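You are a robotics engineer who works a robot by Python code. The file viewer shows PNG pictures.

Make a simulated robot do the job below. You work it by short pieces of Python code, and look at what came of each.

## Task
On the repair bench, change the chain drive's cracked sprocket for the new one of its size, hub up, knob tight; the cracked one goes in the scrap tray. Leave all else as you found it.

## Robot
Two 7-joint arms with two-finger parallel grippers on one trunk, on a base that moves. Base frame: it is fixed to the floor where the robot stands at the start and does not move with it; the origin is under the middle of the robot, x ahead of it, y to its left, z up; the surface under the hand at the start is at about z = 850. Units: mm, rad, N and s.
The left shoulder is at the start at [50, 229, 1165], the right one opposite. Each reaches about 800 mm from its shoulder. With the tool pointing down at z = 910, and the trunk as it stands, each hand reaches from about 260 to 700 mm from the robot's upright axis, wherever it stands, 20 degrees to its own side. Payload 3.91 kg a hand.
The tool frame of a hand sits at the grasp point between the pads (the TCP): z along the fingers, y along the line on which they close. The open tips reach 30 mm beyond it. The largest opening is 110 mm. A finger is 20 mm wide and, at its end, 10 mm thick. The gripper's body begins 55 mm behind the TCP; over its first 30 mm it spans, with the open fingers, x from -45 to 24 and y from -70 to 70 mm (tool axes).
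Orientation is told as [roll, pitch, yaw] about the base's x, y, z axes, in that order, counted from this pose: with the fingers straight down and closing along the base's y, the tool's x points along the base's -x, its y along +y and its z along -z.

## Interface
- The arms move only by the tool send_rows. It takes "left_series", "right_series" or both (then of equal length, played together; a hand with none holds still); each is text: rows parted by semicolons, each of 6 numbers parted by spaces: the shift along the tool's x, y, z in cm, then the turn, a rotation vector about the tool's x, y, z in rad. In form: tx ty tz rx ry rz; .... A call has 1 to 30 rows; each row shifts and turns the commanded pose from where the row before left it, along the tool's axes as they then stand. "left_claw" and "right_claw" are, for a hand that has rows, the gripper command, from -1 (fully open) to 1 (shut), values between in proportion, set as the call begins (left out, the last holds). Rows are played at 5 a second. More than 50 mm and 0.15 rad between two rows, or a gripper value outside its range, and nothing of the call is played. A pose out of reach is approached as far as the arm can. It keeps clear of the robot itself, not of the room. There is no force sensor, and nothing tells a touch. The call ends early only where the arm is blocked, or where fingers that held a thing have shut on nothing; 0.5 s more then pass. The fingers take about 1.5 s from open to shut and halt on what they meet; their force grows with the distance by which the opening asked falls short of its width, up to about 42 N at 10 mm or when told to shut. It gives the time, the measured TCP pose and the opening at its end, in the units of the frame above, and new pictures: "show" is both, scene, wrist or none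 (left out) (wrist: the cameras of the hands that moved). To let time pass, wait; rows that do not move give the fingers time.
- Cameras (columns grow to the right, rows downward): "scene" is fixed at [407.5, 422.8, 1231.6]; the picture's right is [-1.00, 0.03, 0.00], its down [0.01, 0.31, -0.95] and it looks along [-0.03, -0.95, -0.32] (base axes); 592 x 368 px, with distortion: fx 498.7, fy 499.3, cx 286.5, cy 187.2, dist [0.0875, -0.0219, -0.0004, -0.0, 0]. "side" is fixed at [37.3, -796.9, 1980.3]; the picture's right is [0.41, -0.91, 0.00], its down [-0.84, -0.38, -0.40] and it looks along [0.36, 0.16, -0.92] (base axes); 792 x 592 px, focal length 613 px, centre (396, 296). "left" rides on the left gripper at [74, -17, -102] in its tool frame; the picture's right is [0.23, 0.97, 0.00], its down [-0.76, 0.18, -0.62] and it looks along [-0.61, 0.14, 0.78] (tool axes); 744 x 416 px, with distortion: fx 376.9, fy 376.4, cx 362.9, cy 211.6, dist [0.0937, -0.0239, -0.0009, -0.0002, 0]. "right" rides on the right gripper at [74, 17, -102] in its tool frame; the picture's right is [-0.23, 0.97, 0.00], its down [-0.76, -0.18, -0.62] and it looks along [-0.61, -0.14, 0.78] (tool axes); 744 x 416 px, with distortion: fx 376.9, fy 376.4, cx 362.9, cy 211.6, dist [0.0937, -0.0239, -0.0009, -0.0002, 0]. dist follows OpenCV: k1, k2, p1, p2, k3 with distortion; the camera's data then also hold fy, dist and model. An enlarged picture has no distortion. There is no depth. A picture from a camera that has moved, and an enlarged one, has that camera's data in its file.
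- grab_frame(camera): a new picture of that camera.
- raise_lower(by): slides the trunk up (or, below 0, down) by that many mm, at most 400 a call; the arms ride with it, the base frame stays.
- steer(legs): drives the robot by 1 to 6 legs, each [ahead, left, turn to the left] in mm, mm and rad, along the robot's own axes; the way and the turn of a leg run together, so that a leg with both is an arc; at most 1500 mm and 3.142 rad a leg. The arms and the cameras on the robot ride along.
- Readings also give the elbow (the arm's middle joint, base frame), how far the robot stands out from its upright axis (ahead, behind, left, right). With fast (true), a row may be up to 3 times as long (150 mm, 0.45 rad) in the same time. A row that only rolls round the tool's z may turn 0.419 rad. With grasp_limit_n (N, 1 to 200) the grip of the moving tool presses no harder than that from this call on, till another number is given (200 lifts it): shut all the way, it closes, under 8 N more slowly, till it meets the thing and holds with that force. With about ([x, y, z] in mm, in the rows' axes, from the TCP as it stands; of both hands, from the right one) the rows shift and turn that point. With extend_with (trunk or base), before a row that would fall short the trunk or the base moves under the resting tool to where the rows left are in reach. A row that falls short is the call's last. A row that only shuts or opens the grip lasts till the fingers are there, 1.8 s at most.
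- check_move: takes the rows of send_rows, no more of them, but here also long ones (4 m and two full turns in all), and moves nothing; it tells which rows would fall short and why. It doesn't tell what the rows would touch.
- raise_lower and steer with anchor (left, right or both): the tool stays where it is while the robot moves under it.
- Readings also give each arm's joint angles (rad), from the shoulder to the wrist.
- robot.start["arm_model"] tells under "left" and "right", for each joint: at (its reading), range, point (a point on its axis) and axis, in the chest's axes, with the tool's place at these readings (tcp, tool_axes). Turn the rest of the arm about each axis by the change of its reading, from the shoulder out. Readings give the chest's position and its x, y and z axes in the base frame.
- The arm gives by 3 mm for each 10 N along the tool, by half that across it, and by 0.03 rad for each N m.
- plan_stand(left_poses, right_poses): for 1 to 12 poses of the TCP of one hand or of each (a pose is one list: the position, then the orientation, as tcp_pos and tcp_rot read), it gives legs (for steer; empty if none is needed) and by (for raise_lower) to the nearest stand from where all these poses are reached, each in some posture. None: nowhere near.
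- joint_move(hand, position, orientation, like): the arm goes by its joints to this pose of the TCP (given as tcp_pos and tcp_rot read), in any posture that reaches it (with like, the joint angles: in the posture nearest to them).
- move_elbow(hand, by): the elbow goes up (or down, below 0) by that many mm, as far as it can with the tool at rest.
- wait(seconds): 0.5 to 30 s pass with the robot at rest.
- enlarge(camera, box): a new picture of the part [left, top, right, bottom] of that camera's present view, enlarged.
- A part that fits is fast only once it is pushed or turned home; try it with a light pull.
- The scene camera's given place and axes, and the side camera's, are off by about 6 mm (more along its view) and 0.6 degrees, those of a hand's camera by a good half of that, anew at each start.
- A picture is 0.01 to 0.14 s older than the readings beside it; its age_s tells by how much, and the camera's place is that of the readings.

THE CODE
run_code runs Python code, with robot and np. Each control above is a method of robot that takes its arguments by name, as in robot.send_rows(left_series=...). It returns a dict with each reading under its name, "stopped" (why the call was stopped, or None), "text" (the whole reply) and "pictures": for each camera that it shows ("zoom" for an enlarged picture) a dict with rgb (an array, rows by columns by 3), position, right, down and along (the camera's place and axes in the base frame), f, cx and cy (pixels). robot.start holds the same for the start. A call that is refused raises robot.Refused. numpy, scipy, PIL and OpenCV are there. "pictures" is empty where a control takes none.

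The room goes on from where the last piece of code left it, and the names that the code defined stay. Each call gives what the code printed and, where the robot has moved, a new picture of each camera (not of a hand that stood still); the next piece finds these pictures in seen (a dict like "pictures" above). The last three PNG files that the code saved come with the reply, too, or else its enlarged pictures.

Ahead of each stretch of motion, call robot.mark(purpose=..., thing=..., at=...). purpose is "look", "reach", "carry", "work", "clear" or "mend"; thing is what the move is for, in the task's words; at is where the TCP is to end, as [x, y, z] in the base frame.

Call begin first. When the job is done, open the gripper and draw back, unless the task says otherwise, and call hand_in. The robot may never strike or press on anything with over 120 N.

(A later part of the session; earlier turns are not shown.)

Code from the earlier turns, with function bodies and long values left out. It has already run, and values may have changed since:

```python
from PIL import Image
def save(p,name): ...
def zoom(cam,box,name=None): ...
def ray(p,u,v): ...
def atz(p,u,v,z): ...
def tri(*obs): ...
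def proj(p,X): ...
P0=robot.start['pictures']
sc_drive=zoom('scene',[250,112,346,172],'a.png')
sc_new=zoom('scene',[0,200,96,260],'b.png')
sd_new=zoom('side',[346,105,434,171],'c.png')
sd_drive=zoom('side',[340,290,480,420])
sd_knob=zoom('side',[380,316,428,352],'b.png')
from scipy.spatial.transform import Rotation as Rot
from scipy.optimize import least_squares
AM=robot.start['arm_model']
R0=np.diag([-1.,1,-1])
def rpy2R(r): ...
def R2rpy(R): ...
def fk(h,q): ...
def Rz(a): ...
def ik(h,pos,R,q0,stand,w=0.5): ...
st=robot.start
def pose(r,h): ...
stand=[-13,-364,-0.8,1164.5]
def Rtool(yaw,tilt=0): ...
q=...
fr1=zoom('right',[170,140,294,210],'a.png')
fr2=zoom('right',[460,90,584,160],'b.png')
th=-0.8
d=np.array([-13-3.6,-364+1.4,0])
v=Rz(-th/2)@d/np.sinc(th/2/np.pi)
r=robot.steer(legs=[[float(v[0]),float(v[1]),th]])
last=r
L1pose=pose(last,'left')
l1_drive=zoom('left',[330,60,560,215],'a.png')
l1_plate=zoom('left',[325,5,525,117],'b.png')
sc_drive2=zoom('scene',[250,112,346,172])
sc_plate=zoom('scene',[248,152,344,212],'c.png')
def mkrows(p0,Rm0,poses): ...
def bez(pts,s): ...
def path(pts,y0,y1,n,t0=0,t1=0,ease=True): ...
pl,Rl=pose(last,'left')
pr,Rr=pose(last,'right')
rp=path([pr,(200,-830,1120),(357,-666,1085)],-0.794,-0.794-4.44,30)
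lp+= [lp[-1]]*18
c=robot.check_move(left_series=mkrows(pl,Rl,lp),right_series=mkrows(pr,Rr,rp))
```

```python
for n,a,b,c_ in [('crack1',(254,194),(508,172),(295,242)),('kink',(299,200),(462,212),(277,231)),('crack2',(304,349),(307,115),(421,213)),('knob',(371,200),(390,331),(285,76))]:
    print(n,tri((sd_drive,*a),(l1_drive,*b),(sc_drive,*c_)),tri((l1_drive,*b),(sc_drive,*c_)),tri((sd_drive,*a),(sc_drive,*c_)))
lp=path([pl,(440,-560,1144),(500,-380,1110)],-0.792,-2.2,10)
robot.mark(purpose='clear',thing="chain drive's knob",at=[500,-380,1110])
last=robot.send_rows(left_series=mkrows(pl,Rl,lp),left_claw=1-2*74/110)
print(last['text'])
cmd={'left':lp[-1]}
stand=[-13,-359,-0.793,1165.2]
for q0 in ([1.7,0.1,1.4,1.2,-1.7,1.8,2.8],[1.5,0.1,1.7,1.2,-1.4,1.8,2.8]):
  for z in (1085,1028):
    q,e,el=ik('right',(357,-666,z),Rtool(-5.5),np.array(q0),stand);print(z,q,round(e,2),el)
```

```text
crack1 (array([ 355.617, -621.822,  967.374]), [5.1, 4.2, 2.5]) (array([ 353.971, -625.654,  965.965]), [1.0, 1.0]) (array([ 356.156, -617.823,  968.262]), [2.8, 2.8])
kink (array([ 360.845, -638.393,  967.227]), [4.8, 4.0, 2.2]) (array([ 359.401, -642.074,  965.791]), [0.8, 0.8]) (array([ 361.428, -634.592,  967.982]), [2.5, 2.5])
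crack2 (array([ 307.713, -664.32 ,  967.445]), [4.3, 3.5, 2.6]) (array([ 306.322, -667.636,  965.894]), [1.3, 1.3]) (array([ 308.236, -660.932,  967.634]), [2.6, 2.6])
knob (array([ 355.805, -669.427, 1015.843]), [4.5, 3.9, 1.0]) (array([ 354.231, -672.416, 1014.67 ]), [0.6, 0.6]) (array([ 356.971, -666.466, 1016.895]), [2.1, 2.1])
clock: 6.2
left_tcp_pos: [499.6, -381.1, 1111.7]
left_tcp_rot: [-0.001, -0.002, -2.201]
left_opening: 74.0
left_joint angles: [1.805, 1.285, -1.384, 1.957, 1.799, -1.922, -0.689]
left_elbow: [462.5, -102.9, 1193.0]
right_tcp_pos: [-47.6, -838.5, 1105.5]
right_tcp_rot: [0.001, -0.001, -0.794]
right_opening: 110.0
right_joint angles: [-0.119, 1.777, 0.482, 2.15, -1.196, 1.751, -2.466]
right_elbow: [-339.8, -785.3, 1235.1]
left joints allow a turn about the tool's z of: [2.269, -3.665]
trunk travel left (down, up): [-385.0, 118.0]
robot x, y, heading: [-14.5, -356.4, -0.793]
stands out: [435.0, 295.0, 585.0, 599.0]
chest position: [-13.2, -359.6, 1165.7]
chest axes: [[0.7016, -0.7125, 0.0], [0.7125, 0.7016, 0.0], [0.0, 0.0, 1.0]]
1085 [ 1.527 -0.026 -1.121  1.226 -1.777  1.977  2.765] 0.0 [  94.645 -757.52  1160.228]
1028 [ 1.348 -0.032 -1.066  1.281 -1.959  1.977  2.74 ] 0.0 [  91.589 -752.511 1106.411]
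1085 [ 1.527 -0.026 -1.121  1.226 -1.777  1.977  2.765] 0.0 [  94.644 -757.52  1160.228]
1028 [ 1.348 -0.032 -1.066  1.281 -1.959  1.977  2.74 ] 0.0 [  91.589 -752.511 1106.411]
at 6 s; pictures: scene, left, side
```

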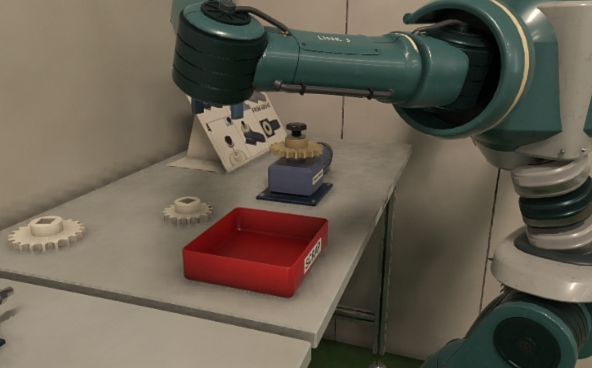

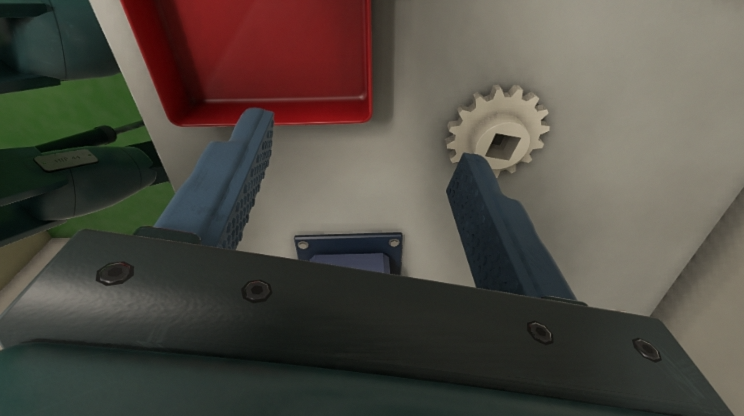

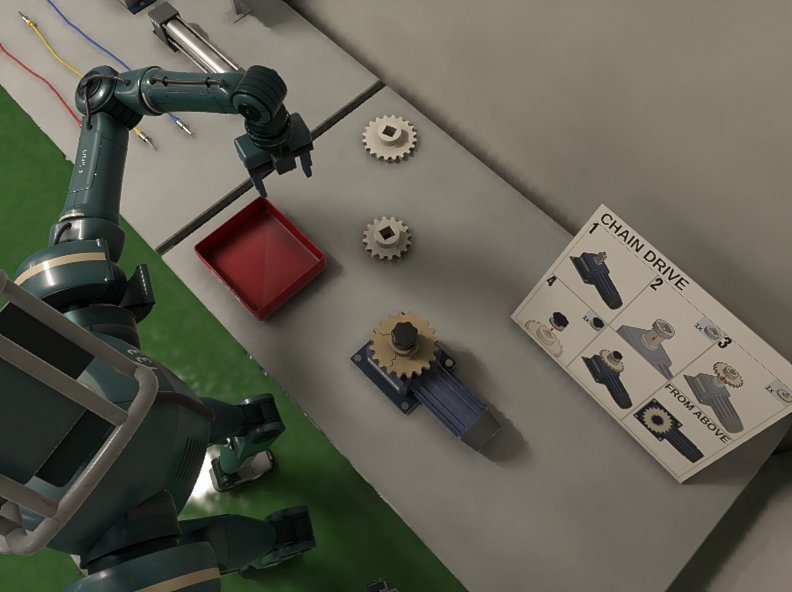

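```python
L2pose=pose(last,'left')
l2_small=zoom('left',[410,78,590,180],'a.png')
l2_plate=zoom('left',[285,205,415,278],'b.png')
sd_small=zoom('side',[350,210,426,267],'c.png')
sc_small=zoom('scene',[145,180,235,236])
qk,e,el=ik('right',(355,-671,1080),Rtool(-5.5),np.array([1.75,0,-1.4,1.2,-1.55,1.8,2.8]),stand);print(qk,e,el)
qs=np.array(last['right_joint angles'])
for s in np.linspace(0,1,11):
    a,b,pts=fk('right',qs+(qk-qs)*s);c0=np.array([stand[0],stand[1],stand[3]])
    print(round(s,1),Rz(stand[2])@a+c0,(Rz(stand[2])@b)[:,2],Rz(stand[2])@pts[3]+c0)
```

```text
[ 1.69   0.046 -1.391  1.238 -1.517  1.784  2.774] 0.00014422714509830064 [  78.876 -770.885 1205.531]
0.0 [ -48.094 -838.301 1105.571] [-0.001  0.001 -1.   ] [-337.437 -785.583 1235.103]
0.1 [ -51.771 -861.216 1086.974] [ 0.143  0.102 -0.984] [-348.891 -785.498 1182.402]
0.2 [ -37.301 -875.617 1061.777] [ 0.27   0.207 -0.94 ] [-339.423 -791.725 1130.044]
0.3 [  -2.428 -880.36  1037.199] [ 0.358  0.313 -0.88 ] [-310.035 -803.275 1084.97 ]
0.4 [  50.078 -873.833 1019.979] [ 0.394  0.413 -0.821] [-263.738 -817.74  1053.147]
0.5 [ 113.368 -854.809 1013.959] [ 0.374  0.493 -0.785] [-205.169 -831.661 1038.729]
0.6 [ 178.779 -823.719 1018.967] [ 0.308  0.536 -0.786] [-139.971 -841.074 1043.496]
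0.7 [ 238.548 -783.632 1031.526] [ 0.215  0.519 -0.828] [ -74.071 -842.142 1066.643]
0.8 [ 287.953 -740.274 1047.11 ] [ 0.118  0.425 -0.897] [ -12.95  -831.772 1104.96 ]
0.9 [ 326.081 -700.719 1062.946] [ 0.041  0.249 -0.968] [  38.993 -808.118 1153.337]
1.0 [ 355. -671. 1080.] [-0. -0. -1.] [  78.876 -770.885 1205.531]
at 6 s; pictures: a.png, b.png, c.png
```

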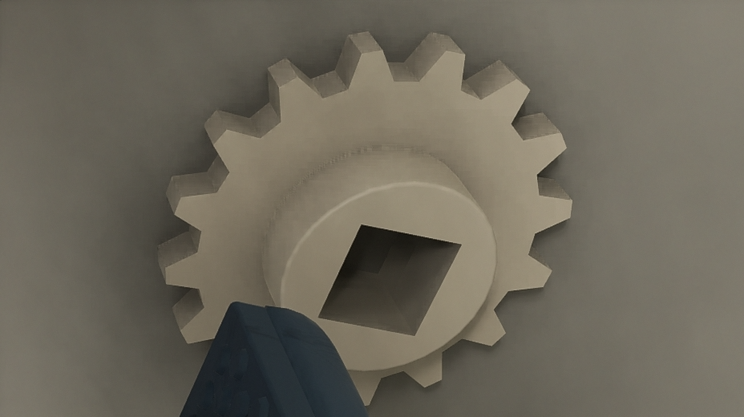

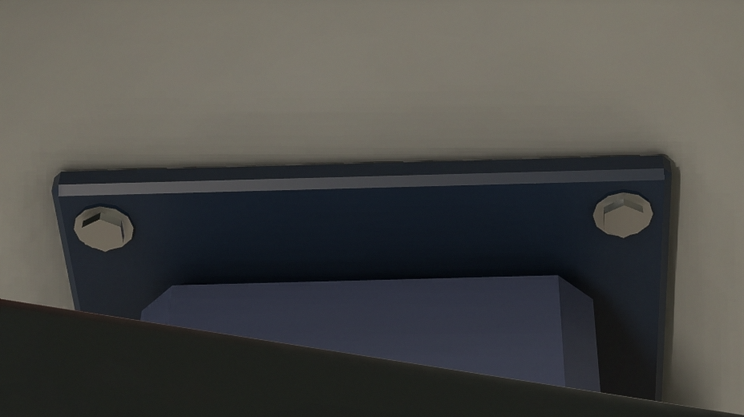

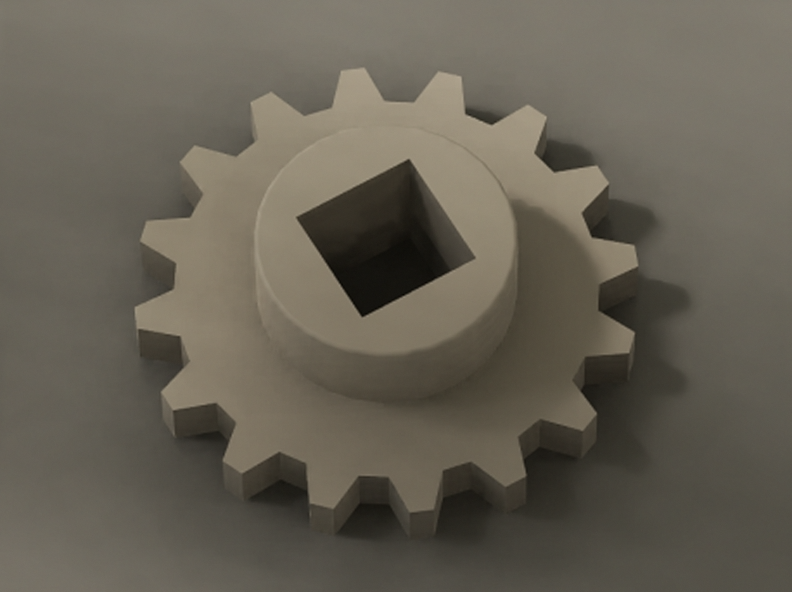

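```python
tp=[318,-694,1125]; yaw=-5.5
qk,e,el=ik('right',tp,Rtool(yaw),np.array([1.8,0,-1.35,1.3,-1.55,1.8,2.8]),stand);print(qk,e,el)
zs=[]
for s in np.linspace(0.6,1,9):
    a,b,pts=fk('right',qs+(qk-qs)*s)
    tips=[Rz(stand[2])@(a+b@np.array([0,y,30]))+c0 for y in(-65,65)]
    zs+= [t[2] for t in tips if np.hypot(t[0]-355,t[1]+671)<100]
print(min(zs))
assert min(zs)>1035 and abs(qk[6])<2.9
robot.mark(purpose='reach',thing="chain drive's knob",at=tp)
last=robot.joint_move(hand='right',position=tp,orientation=[0,0,yaw+2*np.pi],like=[float(x) for x in qk])
print(last['text'])
```

```text
[ 1.747  0.165 -1.329  1.343 -1.456  1.871  2.783] 0.00024540908732967445 [  49.331 -793.565 1224.001]
1068.2542238074038
clock: 12.4
left_tcp_pos: [499.2, -381.5, 1112.0]
left_tcp_rot: [-0.002, 0.002, -2.2]
left_opening: 74.0
left_joint angles: [1.854, 1.285, -1.44, 1.957, 1.808, -1.911, -0.688]
left_elbow: [466.0, -105.1, 1196.9]
right_tcp_pos: [317.0, -694.3, 1124.8]
right_tcp_rot: [0.0, 0.001, 0.785]
right_opening: 110.0
right_joint angles: [1.751, 0.164, -1.335, 1.342, -1.454, 1.869, 2.779]
right_elbow: [50.7, -791.2, 1226.6]
trunk travel left (down, up): [-385.0, 118.0]
robot x, y, heading: [-14.5, -356.4, -0.793]
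stands out: [541.0, 295.0, 584.0, 326.0]
chest position: [-13.2, -359.6, 1165.5]
chest axes: [[0.7017, -0.7125, 0.0], [0.7125, 0.7017, 0.0], [0.0, 0.0, 1.0]]
at 12 s; pictures: scene, right, side
```

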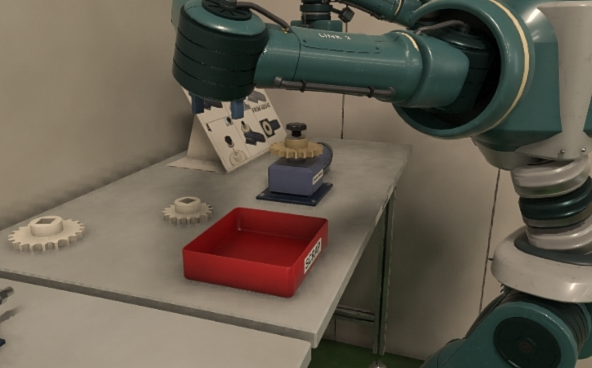

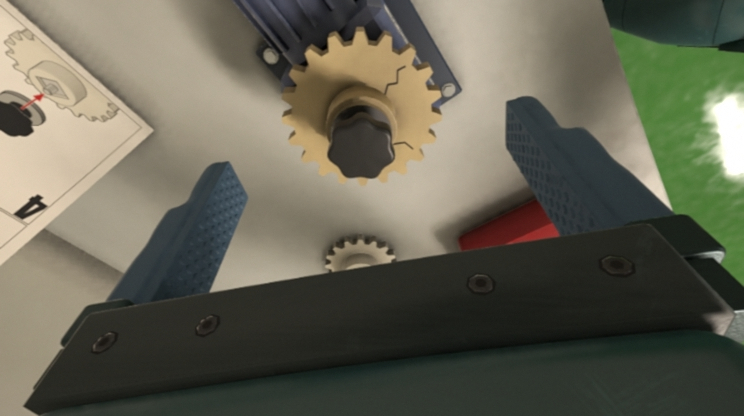

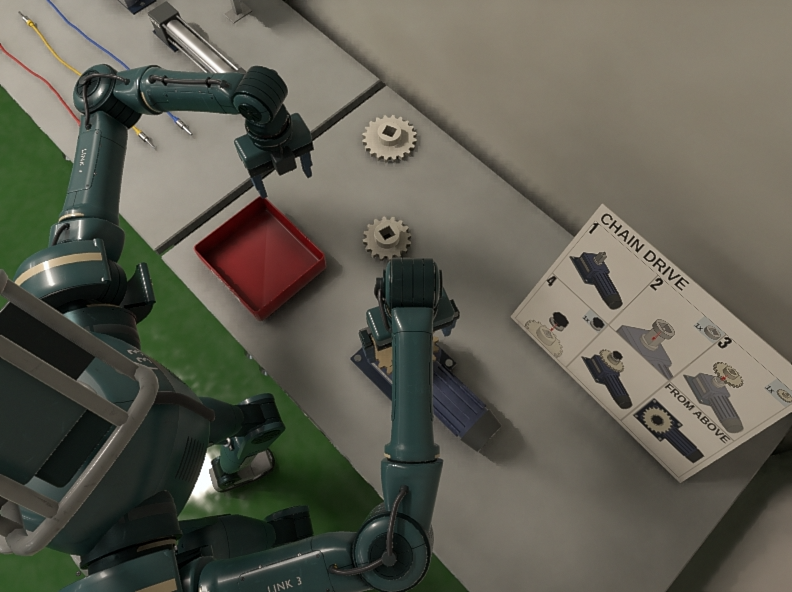

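```python
R1pose=pose(last,'right')
r1_drive=zoom('right',[215,20,515,190],'a.png')
r1_knob=zoom('right',[280,88,450,183],'b.png')
L3pose=pose(last,'left')
fl=zoom('left',[235,90,495,235],'c.png')
print({k:v for k,v in r1_drive.items() if k!='rgb'})
print(R1pose[1].T@(r1_drive['position']-R1pose[0]), R1pose[1].T@r1_drive['right'],R1pose[1].T@r1_drive['down'],R1pose[1].T@r1_drive['along'])
print(L3pose[1].T@(fl['position']-L3pose[0]), L3pose[1].T@fl['right'],L3pose[1].T@fl['down'],L3pose[1].T@fl['along'])
```

```text
{'position': array([ 255.4, -733.2, 1225.6]), 'right': array([-0.528,  0.849, -0.001]), 'down': array([0.666, 0.415, 0.621]), 'along': array([ 0.527,  0.327, -0.784]), 'f': 945.3, 'cx': 366.8, 'cy': 470.2, 'age_s': 0.026}
[  71.171   16.023 -100.729] [-0.227  0.974  0.001] [-0.763 -0.177 -0.621] [-0.605 -0.142  0.784]
[ 73.178 -16.338 -99.721] [0.227 0.974 0.002] [-0.76   0.178 -0.625] [-0.609  0.141  0.781]
at 12 s; pictures: a.png, b.png, c.png
```

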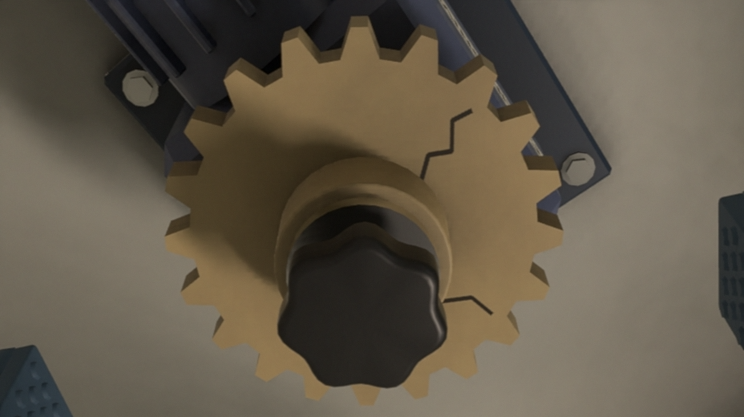

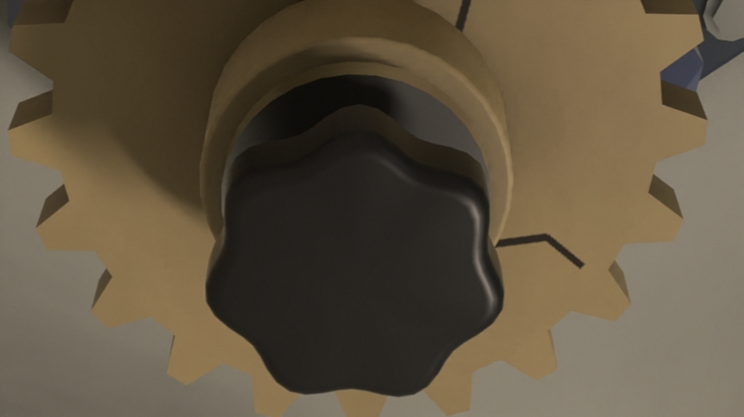

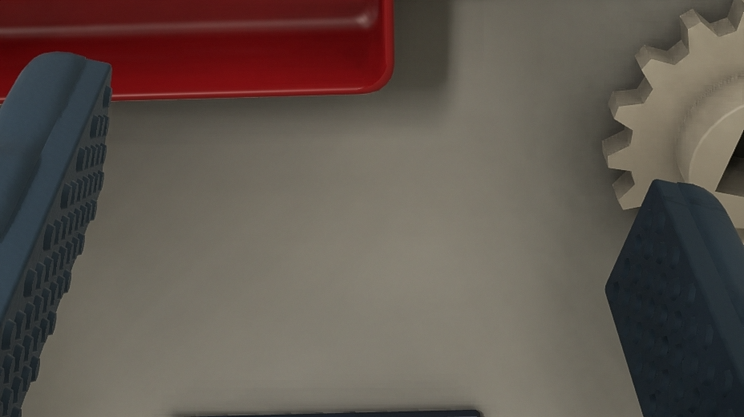

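```python
def camR(p): 
    M=np.array([p['right'],p['down'],p['along']],float).T
    U,_,V=np.linalg.svd(M);return U@V
MOUNT={}
for h,s in(('right',1),('left',-1)):
    M=np.array([[-0.2265*s,0.974,0],[-0.7615,-0.1772*s,-0.6235],[-0.6073,-0.1413*s,0.7818]]).T
    U,_,V=np.linalg.svd(M);MOUNT[h]=(np.array([73.6,17.1*s,-101.7]),U@V)
VIEWS={'R0':('right',pose(st,'right')),'R1':('right',R1pose),'L0':('left',pose(st,'left')),'L1':('left',L1pose),'L2':('left',L2pose),'side':('side',None),'scene':('scene',None)}
OBS=[]
def add(view,p,**kw):
    for n,uv in kw.items(): OBS.append((view,p,n,uv))
add('side',sd_drive,c1=(254,194),c1a=(276,206),c1b=(299,200),c2=(304,349),c2a=(317,342),c2b=(313,319),c2c=(330,313),knob=(371,199),bA=(157,310),bB=(373,527),bC=(573,330))
add('scene',sc_drive,c1=(295,242),c1b=(277,231),c2=(421,213),knob=(285,75))
add('scene',sc_plate,bA=(396,297),bB=(492,192),bD=(84,259))
add('L1',l1_drive,c1=(508,172),c1a=(479,182),c1b=(462,212),c2=(307,115),c2a=(307,133),c2b=(331,146),c2c=(324,165),knob=(391,332))
add('L1',l1_plate,bA=(603,105),bB=(113,205))
add('L2',l2_plate,bA=(102,233),bD=(625,219))
add('R1',r1_drive,c1=(492,314),c1a=(471,297),c2=(472,111),c2a=(453,120),c2b=(452,151),c2c=(428,155),knob=(362,317),bA=(579,171),bC=(139,90))
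add('side',sd_new,n1=(368,179),n2=(462,215),n3=(417,292),n4=(322,255))
add('scene',sc_new,n1=(215,146),n2=(255,113),n3=(343,113),n4=(306,146))
add('side',sd_small,s1=(409,159),s2=(476,258),s3=(362,317),s4=(296,217))
add('L2',l2_small,s1=(462,244),s2=(414,336),s3=(318,318),s4=(362,224))
FING=[('right',fr1,1,-55,(348,124)),('right',fr1,-1,-55,(464,345)),('right',fr2,1,55,(282,66)),('right',fr2,-1,55,(281,341)),
      ('left',fl,1,-37,(112,64)),('left',fl,1,37,(654,179)),('left',fl,-1,37,(604,290)),
      ('left',P0['left'],1,-55,(223,100)),('left',P0['left'],-1,-55,(224,146)),('left',P0['left'],1,55,(505,161)),('left',P0['left'],-1,55,(485,198))]
CAMS=['right','left','side','scene']
def nrm(p,uv):
    o,d=ray(p,*uv);c=camR(p).T@d;return c[:2]/c[2]
def campose(cam,hp,dc,dv=np.zeros(6)):
    if hp is None:
        R=camR(P0[cam]);return np.array(P0[cam]['position'])+R@dc[:3],R@Rot.from_rotvec(dc[3:]).as_matrix()
    t,M=MOUNT[cam];t=t+M@dc[:3];M=M@Rot.from_rotvec(dc[3:]).as_matrix()
    R=Rot.from_rotvec(dv[3:]).as_matrix()@hp[1]
    return hp[0]+dv[:3]+R@t,R@M
def BA(verbose=True):
    global DC,LM,DV
    names=sorted({o[2] for o in OBS});hv=[v for v in VIEWS if VIEWS[v][1] is not None]
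    X0=[tri(*[(p,*uv) for v,p,n,uv in OBS if n==nm])[0] for nm in names]
    N=[nrm(p,uv) for v,p,n,uv in OBS];NF=[nrm(f[1],f[4]) for f in FING]
    sc={'right':[1.8,1.8,3,.004,.004,.004],'side':[3.5,3.5,6,.007,.007,.007]};sc['left']=sc['right'];sc['scene']=sc['side']
    sv=np.array([.6,.6,.6,.0012,.0012,.0012])
    def un(x):
        dc={c:x[6*i:6*i+6]*sc[c] for i,c in enumerate(CAMS)};k=24
        dv={v:x[k+6*i:k+6*i+6]*sv for i,v in enumerate(hv)};k+=6*len(hv)
        lm={n:X0[i]+x[k+3*i:k+3*i+3] for i,n in enumerate(names)}
        return dc,dv,lm,k
    def f(x):
        dc,dv,lm,k=un(x);res=list(x[:k])+list(x[-3:])
        cp={v:campose(VIEWS[v][0],VIEWS[v][1],dc[VIEWS[v][0]],dv.get(v,np.zeros(6))) for v in VIEWS}
        for (v,p,n,uv),m in zip(OBS,N):
            o,R=cp[v];c=R.T@(lm[n]-o);res+=list((c[:2]/c[2]-m)*p['f']/(2.5 if n=='knob' else 1.3))
        for (cam,p,sx,y,uv),m in zip(FING,NF):
            o,R=campose(cam,(np.zeros(3),np.eye(3)),dc[cam]);c=R.T@(np.array([sx*(10+x[-1]*.7),y+np.sign(y)*x[-3]*.5,30+x[-2]*1.0])-o);res+=list((c[:2]/c[2]-m)*500)
        return np.array(res)
    s=least_squares(f,np.zeros(24+6*len(hv)+3*len(names)+3))
    DC,DV,LM,k=un(s.x)
    if verbose:
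        print('chi2',2*s.cost,'dof',len(s.fun)-len(s.x),'finger',s.x[-3:])
        for c in DC: print(c,DC[c])
        cov=np.linalg.inv(s.jac.T@s.jac)
        for i,n in enumerate(names): print(n,LM[n],np.sqrt(np.diag(cov)[k+3*i:k+3*i+3]))
BA()
def fix(p,cam,hp=None,dv=np.zeros(6)):
    o,R=campose(cam,hp,DC[cam],dv);q=dict(p);q.update(position=o,right=R[:,0],down=R[:,1],along=R[:,2]);return q
```

```text
chi2 33.52482562380579 dof 72 finger [ 0.698  0.459 -0.466]
right [-0.43   0.751 -4.463  0.005 -0.002 -0.002]
left [-2.157  0.349 -1.652  0.005  0.004  0.001]
side [-0.332  2.851  3.157 -0.004  0.004 -0.003]
scene [-0.692  1.07   3.171 -0.004 -0.002 -0.004]
bA [ 325.75  -591.561  859.464] [0.664 0.689 1.559]
bB [ 279.924 -710.478  859.078] [0.737 0.708 1.764]
bC [ 386.801 -752.651  868.615] [3.193 0.749 9.033]
bD [ 436.165 -634.061  859.221] [0.673 1.275 1.868]
c1 [ 356.951 -623.648  959.976] [0.643 0.582 1.46 ]
c1a [ 356.758 -632.368  957.694] [0.887 0.621 1.967]
c1b [ 362.247 -640.359  959.673] [0.668 0.595 1.502]
c2 [ 308.722 -666.842  959.474] [0.62  0.545 1.512]
c2a [ 313.716 -669.704  958.868] [0.749 0.559 1.965]
c2b [ 320.663 -665.197  960.401] [0.768 0.563 1.956]
c2c [ 325.927 -669.863  958.417] [0.79  0.562 1.992]
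knob [ 357.6   -672.022 1008.268] [0.789 0.629 1.574]
n1 [ 829.251 -420.057  880.878] [1.645 1.696 2.494]
n2 [ 828.96  -445.546  880.749] [1.632 1.653 2.495]
n3 [ 803.324 -445.146  880.765] [1.541 1.606 2.419]
n4 [ 803.496 -419.558  881.017] [1.554 1.65  2.417]
s1 [ 601.788 -530.505  880.169] [0.787 0.935 1.807]
s2 [ 586.933 -551.698  880.4  ] [0.742 0.91  1.743]
s3 [ 565.8   -537.001  880.603] [0.708 0.88  1.7  ]
s4 [ 580.708 -515.828  880.239] [0.748 0.904 1.765]
at 12 s; pictures: none, as the robot has not moved
```

```python
from PIL import ImageDraw
r1f=fix(r1_drive,'right',R1pose,DV['R1']);r1k=fix(r1_knob,'right',R1pose,DV['R1']);l1f=fix(l1_drive,'left',L1pose,DV['L1']);sdf=fix(sd_drive,'side');sdk=fix(sd_knob,'side');scf=fix(sc_drive2,'scene')
def circ(P):
    P=np.array(P)[:,:2];A=np.c_[2*P,np.ones(len(P))];s=np.linalg.lstsq(A,(P**2).sum(1),rcond=None)[0]
    r=np.sqrt(s[2]+s[0]**2+s[1]**2);return s[:2],r,np.std(np.linalg.norm(P-s[:2],axis=1))
def phase(P,c,n):
    a=np.arctan2(np.array(P)[:,1]-c[1],np.array(P)[:,0]-c[0]);return np.degrees(np.angle(np.exp(1j*n*a).mean())/n)
T={'side':(sdf,[(348,97),(395,97),(439,112),(481,139),(511,177),(526,220),(526,266),(511,308),(481,348),(440,377),(394,392),(344,391),(297,376),(257,347),(228,307),(213,262),(216,217),(232,174),(262,137),(302,111)]),
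 'R1':(r1f,[(359,28),(427,37),(486,67),(531,117),(559,178),(563,239),(547,296),(517,341),(473,376),(421,398),(368,405),(314,399),(261,379),(217,345),(183,299),(165,243),(168,183),(191,123),(234,73),(293,40)]),
 'L1':(l1f,[(348,62),(414,58),(473,77),(522,113),(551,160),(559,214),(548,266),(478,353),(320,398),(268,388),(223,363),(190,327),(175,280),(176,228),(194,174),(234,123),(286,85)])}
for k,(p,uv) in T.items():
    P=[atz(p,*x,959.6) for x in uv];c=circ(P);print(k,c,phase(P,c[0],20))
P=[atz(sdk,*x,1006.5) for x in[(299,113),(481,99),(615,225),(598,398),(435,505),(251,437),(191,263)]];c=circ(P);print('knob side',c,phase(P,c[0],7))
P=[atz(r1k,*x,1006.5) for x in[(361,130),(477,188),(502,310),(412,393),(292,391),(207,303),(242,184)]];c=circ(P);print('knob R1',c,phase(P,c[0],7))
def ring(c,r,z,n=60):
    a=np.linspace(0,2*np.pi,n);return np.c_[c[0]+r*np.cos(a),c[1]+r*np.sin(a),np.full(n,z)]
def overlay(p,curves,name,k=2):
    im=Image.fromarray(p['rgb']);im=im.resize((im.width*k,im.height*k),Image.BICUBIC);d=ImageDraw.Draw(im)
    for C_ in curves:
        for u,v in proj(p,C_): 
            u=(u+.5)*k;v=(v+.5)*k;d.ellipse([u-1,v-1,u+.5,v+.5],fill=(0,255,0))
    im.save(name)
ax=np.array([357.6,-672.0])
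cur=[ring(ax,22.5,1006.5),ring(ax,22.5,996.5),ring(ax,22,983),ring(ax,25.5,978),ring(ax,25.5,959.6),ring(ax,60.5,947.6)]
overlay(scf,cur,'a.png');overlay(r1f,cur,'b.png')
```

```text
side (array([ 358.335, -672.024]), np.float64(60.0827682871982), np.float64(0.3504575495364492)) -3.160160472521404
R1 (array([ 357.991, -671.822]), np.float64(60.83734884534949), np.float64(0.24193331164822077)) -3.1060860492538236
L1 (array([ 358.049, -672.194]), np.float64(60.863806022080624), np.float64(0.5149485076157907)) -3.1061263459268993
knob side (array([ 358.421, -671.873]), np.float64(23.06866350399071), np.float64(0.18144960593336976)) 4.60761672013022
knob R1 (array([ 358.623, -671.36 ]), np.float64(23.26201799372231), np.float64(0.3343794736999029)) 4.579237905363678
at 12 s; pictures: a.png, b.png
```

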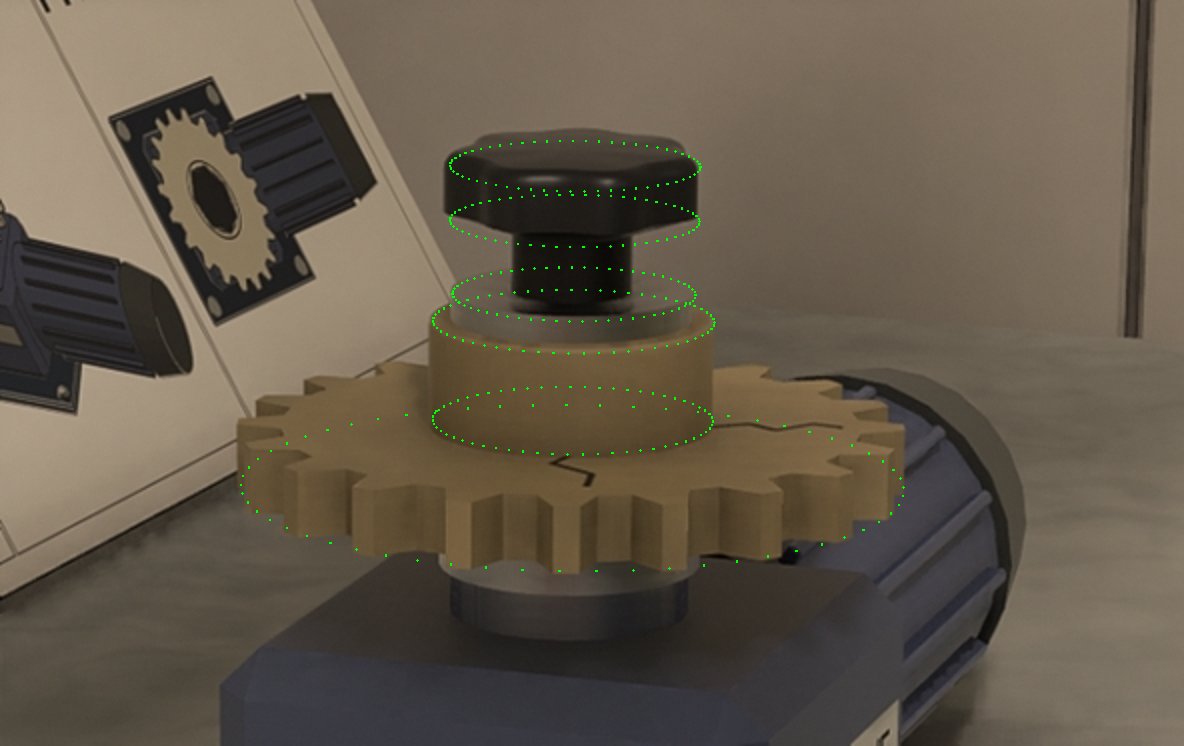

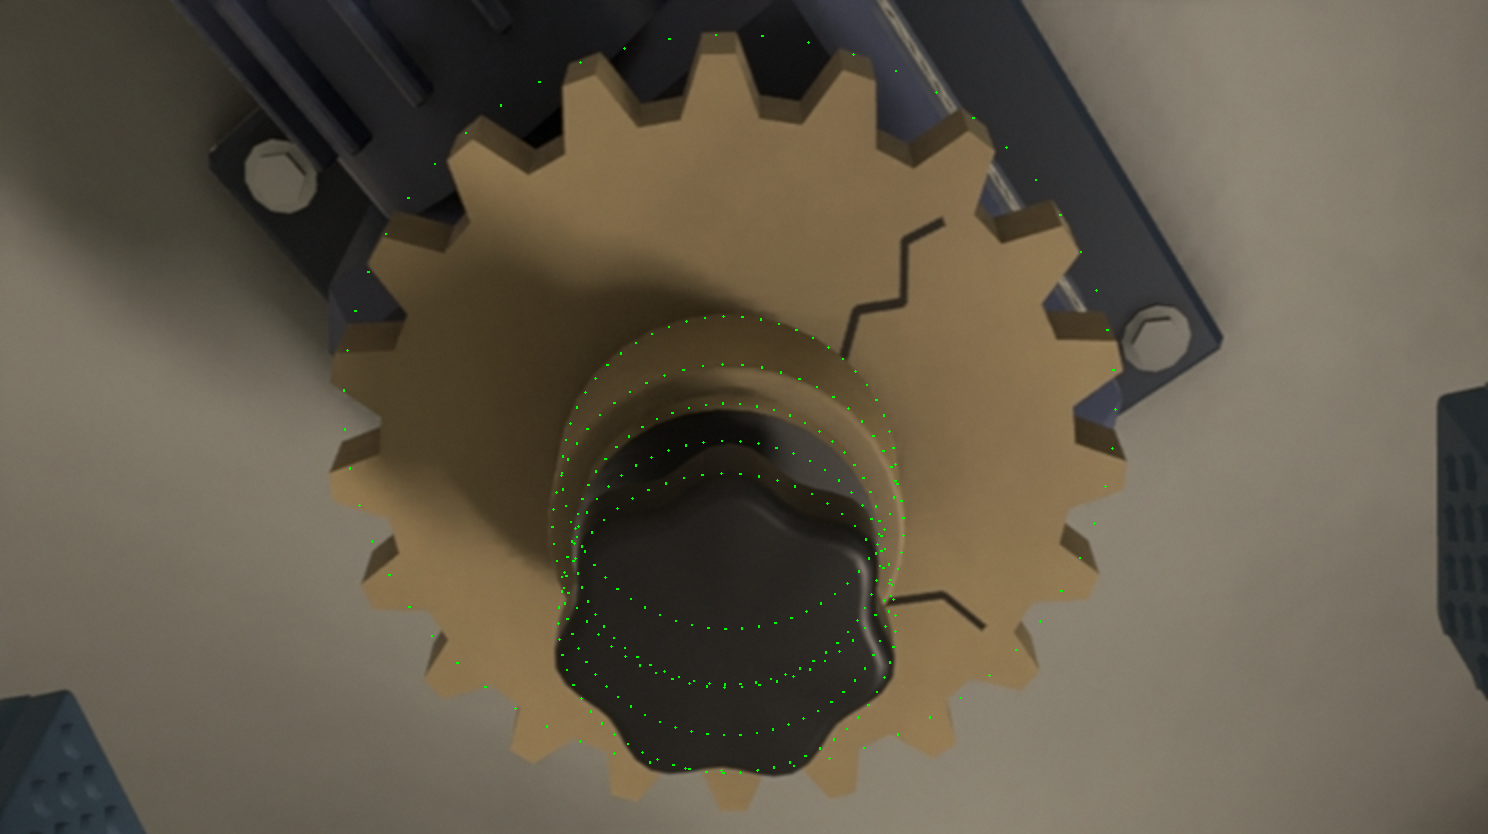

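```python
ax=np.array([358.2,-671.9])
cmd['right']=(np.array([317.6,-694.1,1124.9]),Rtool(-5.5))
LOG=[]
def go(claw={},show='none',**kw):
    global last
    a={k:v for k,v in kw.items() if k not in('left','right')}
    n=max(len(kw[h]) for h in('left','right') if h in kw)
    for h in('left','right'):
        if h in kw:
            ps=list(kw[h])+[kw[h][-1]]*(n-len(kw[h]))
            a[h+'_series']=mkrows(*cmd[h],ps)
            if h in claw: a[h+'_claw']=float(1-2*claw[h]/110)
    last=robot.send_rows(**a)
    for h in('left','right'):
        if h in kw:
            cmd[h]=(np.array(kw[h][-1][0],float),kw[h][-1][1]);p,R=pose(last,h)
            print(h,'t',last['clock'],'pos',p,'rot',last[h+'_tcp_rot'],'dpos',p-cmd[h][0],'drot',Rot.from_matrix(R@cmd[h][1].T).as_rotvec(),'open',last[h+'_opening'],'q',last[h+'_joint angles'])
    if last['stopped']: print('STOPPED',last['stopped'],last['text'])
    LOG.append(last);return last
yk=np.radians(43.2)-2*np.pi
robot.mark(purpose='reach',thing='knob',at=[358.2,-671.9,1021])
go(right=path([cmd['right'][0],(*ax,1100),(*ax,1060),(*ax,1021)],-5.5,yk,7),claw={'right':62})
print(last['text'])
R2pose=pose(last,'right')
r2=zoom('right',[250,90,500,230]);sc2=zoom('scene',[250,102,346,162])
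overlay(fix(r2,'right',R2pose),[ring(ax,23,1007),ring(ax,23,998),ring(ax,22,983.5),ring(ax,25.5,978.5),ring(ax,25.5,959.6)],'a.png')
save(sc2,'b.png')
```

```text
right t 14.2 pos [ 359.  -671.8 1019.9] rot [-0.005, 0.002, 0.752] dpos [ 0.8  0.1 -1.1] drot [-0.005 -0.002 -0.002] open 62.0 q [1.681, 0.061, -1.576, 1.269, -1.47, 1.604, 2.805]
clock: 14.2
left_tcp_pos: [499.3, -381.4, 1111.9]
left_tcp_rot: [-0.002, 0.002, -2.2]
left_opening: 74.0
left_joint angles: [1.855, 1.285, -1.44, 1.957, 1.808, -1.911, -0.688]
left_elbow: [466.0, -105.1, 1196.9]
right_tcp_pos: [359.0, -671.8, 1019.9]
right_tcp_rot: [-0.005, 0.002, 0.752]
right_opening: 62.0
right_joint angles: [1.681, 0.061, -1.576, 1.269, -1.47, 1.604, 2.805]
right_elbow: [74.4, -777.4, 1199.5]
right joints allow a turn about the tool's z of: [0.175, -5.76]
trunk travel left (down, up): [-385.0, 118.0]
robot x, y, heading: [-14.5, -356.4, -0.793]
stands out: [541.0, 295.0, 584.0, 295.0]
chest position: [-13.1, -359.6, 1165.3]
chest axes: [[0.7017, -0.7125, -0.0001], [0.7125, 0.7017, 0.0], [0.0001, 0.0, 1.0]]
at 14 s; pictures: scene, right, side, a.png, b.png
```

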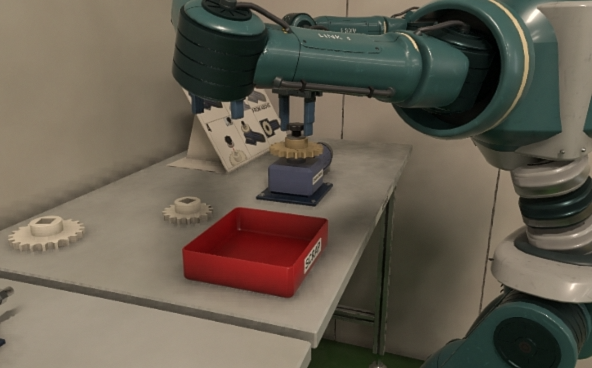

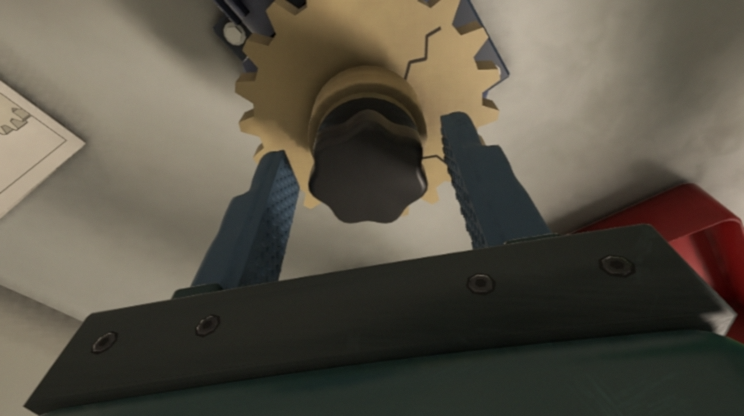

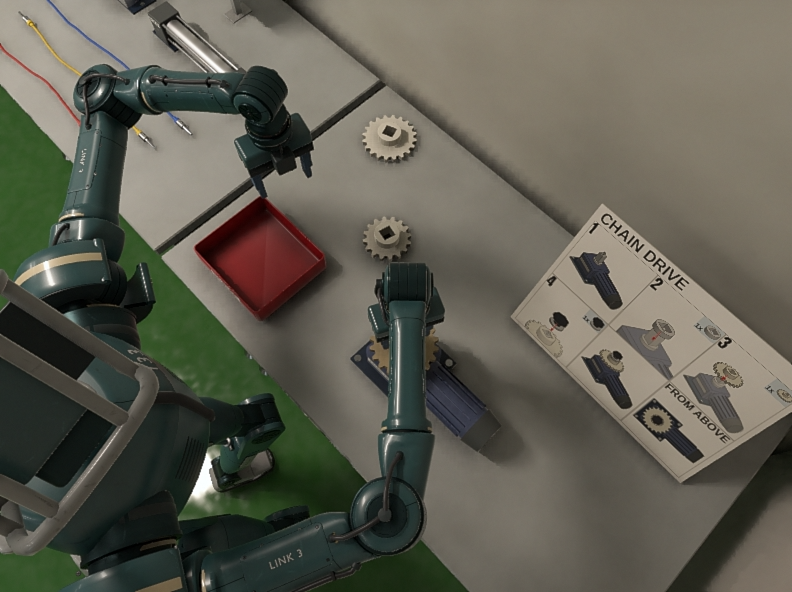

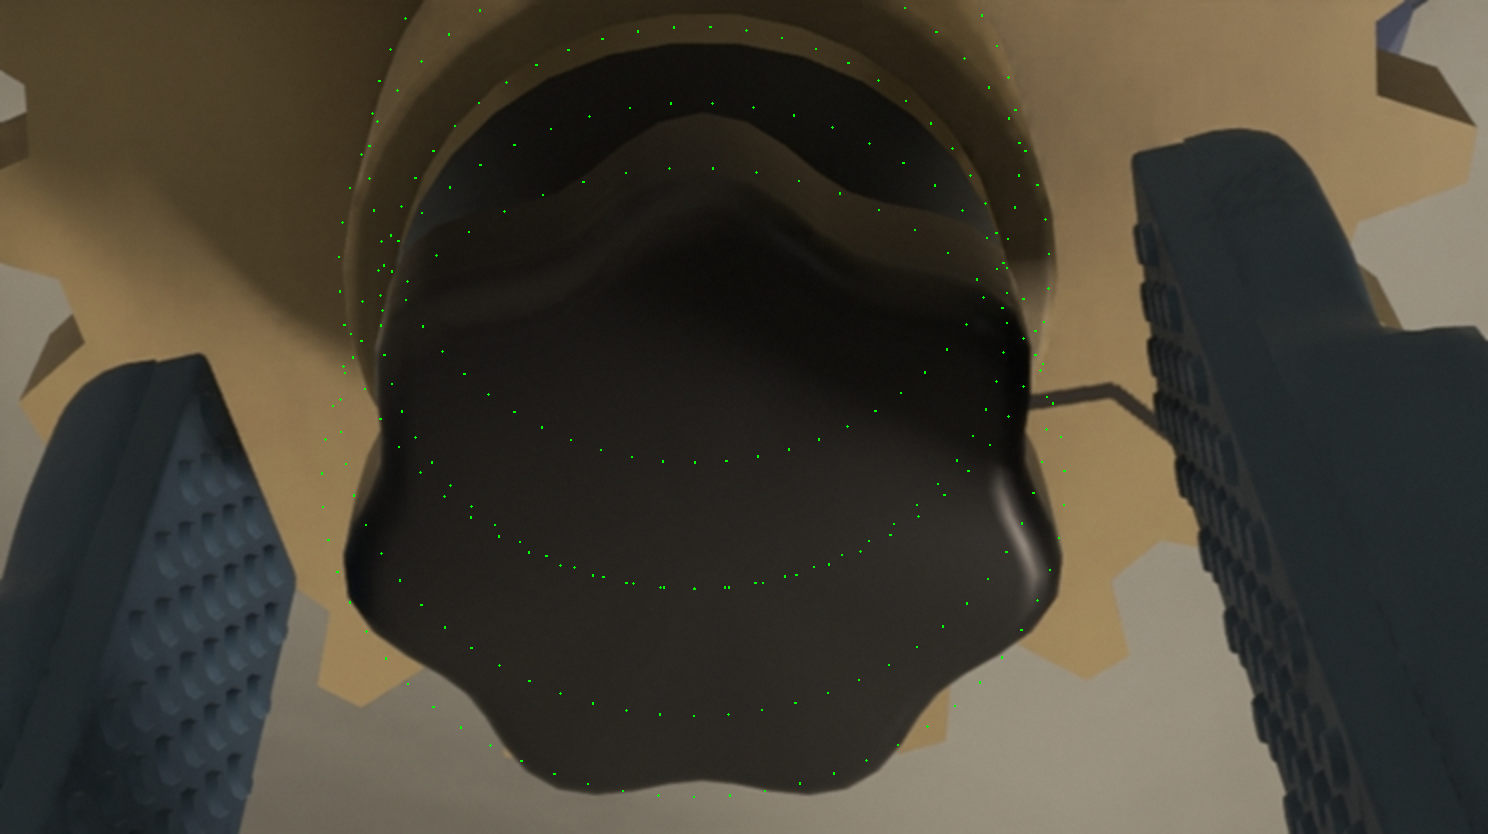

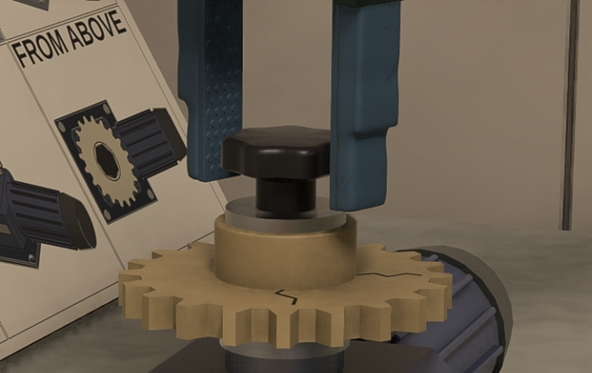

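```python
robot.mark(purpose='work',thing='knob',at=[358.2,-671.9,1022])
go(right=[cmd['right']],claw={'right':0})
def turn(y0,steps,z0,z1,c=None):
    c=ax if c is None else c
    cs=np.cumsum(steps);return [(np.array([*c,z0+(z1-z0)*a/cs[-1]]),Rtool(y0+a)) for a in cs]
r3=zoom('right',[250,90,500,230]);R3pose=pose(last,'right')
steps=[0.06,0.12,0.2,0.36]+[0.4]*6
go(right=turn(yk,steps,1021,1022.3));ycur=yk+sum(steps)
R4pose=pose(last,'right')
r4=zoom('right',[250,90,500,230],'b.png');sc4=zoom('scene',[250,102,346,162],'c.png');save(r3,'a.png')
```

```text
right t 15.3 pos [ 356.8 -671.6 1022.3] rot [-0.001, 0.002, 0.754] dpos [-1.4  0.3  1.3] drot [-0.002  0.001  0.   ] open 42.2 q [1.682, 0.063, -1.576, 1.271, -1.468, 1.606, 2.805]
right t 18.0 pos [ 358.4 -671.7 1022.3] rot [-0.003, 0.001, -2.386] dpos [0.2 0.2 0. ] drot [0.003 0.001 0.003] open 42.2 q [1.642, 0.059, -1.515, 1.265, -1.518, 1.648, -0.339]
at 18 s; pictures: scene, right, side, b.png, c.png, a.png
```

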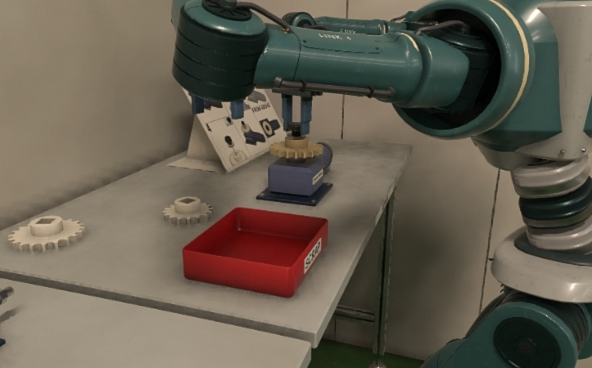

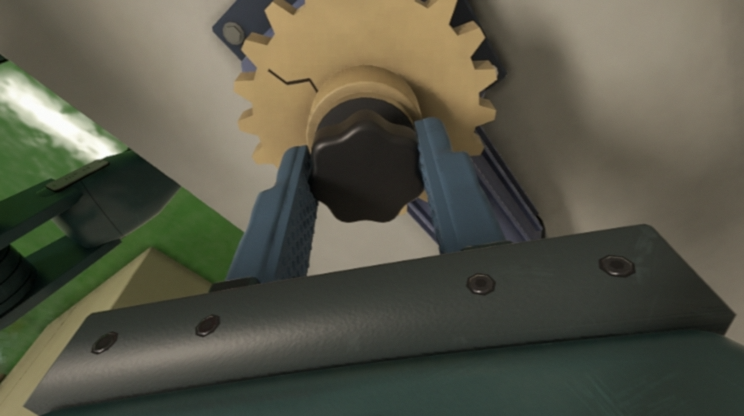

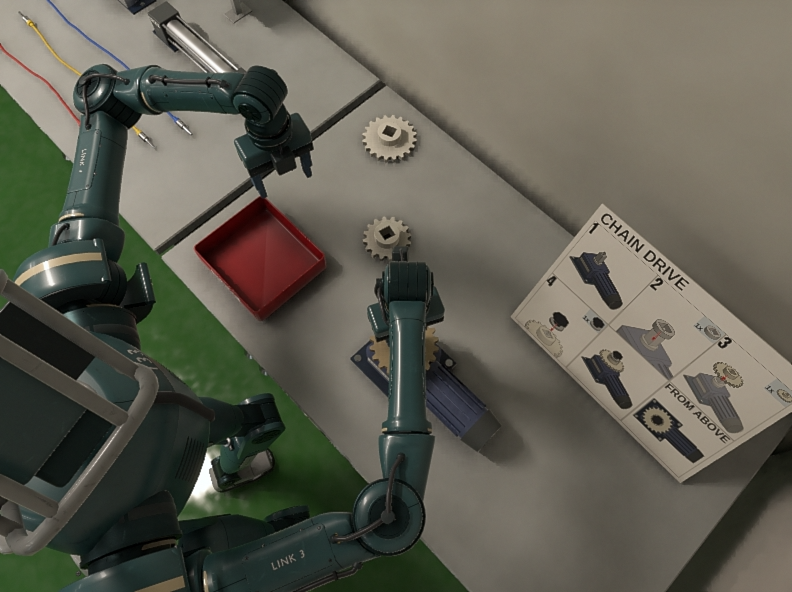

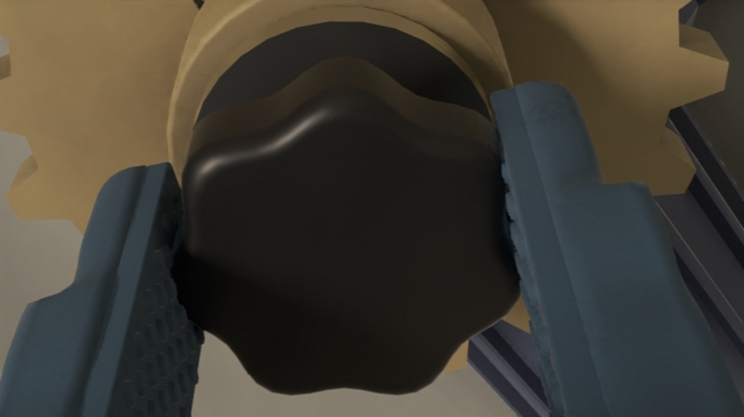

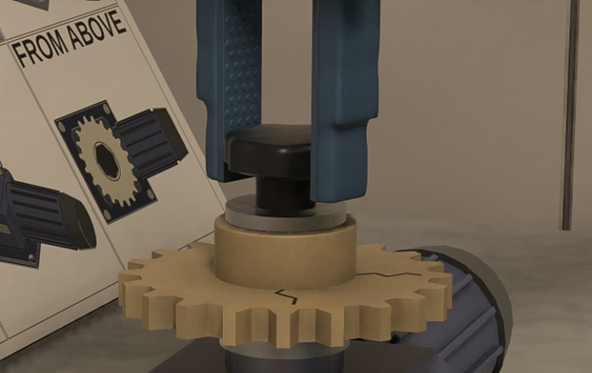

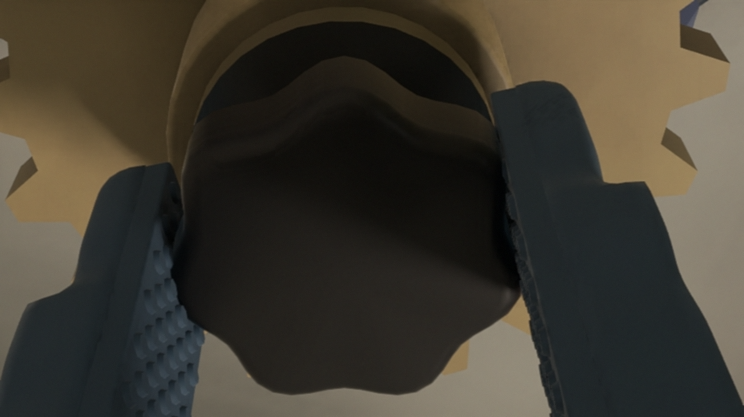

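```python
steps=[0.25]+[0.41]*5+[0.25]
go(right=turn(ycur,steps,1022.3,1024.2));ycur+=sum(steps)
sc5=zoom('scene',[250,102,346,162])
def strip(ps,box,name,k=4):
    ims=[Image.fromarray(p['rgb']).crop(box) for p in ps];w,h=ims[0].size
    out=Image.new('RGB',(w*k*len(ims),h*k))
    for i,m in enumerate(ims): out.paste(m.resize((w*k,h*k),Image.BICUBIC),(i*w*k,0))
    out.save(name)
def neck_edge(p,rows=(170,232)):
    g=p['rgb'][rows[0]:rows[1],276:296].astype(float).mean((1,2));d=np.diff(g)
    i=np.where((g[:-1]<45)&(g[1:]>=45))[0]
    return [round(rows[0]+j+(45-g[j])/(g[j+1]-g[j]),2) for j in i]
for p in(sc2,sc4,sc5): print(neck_edge(p))
strip([sc2,sc4,sc5],(200,110,380,270),'a.png',3)
print(ycur-yk)
```

```text
right t 19.7 pos [ 358.3 -671.4 1022.7] rot [0.0, 0.004, 0.162] dpos [ 0.1  0.5 -1.5] drot [-0.001  0.004  0.001] open 42.2 q [1.627, 0.058, -1.492, 1.265, -1.543, 1.67, -2.885]
[np.float64(219.12)]
[np.float64(217.09)]
[np.float64(215.58)]
5.6899999999999995
at 20 s; pictures: scene, right, side, a.png
```

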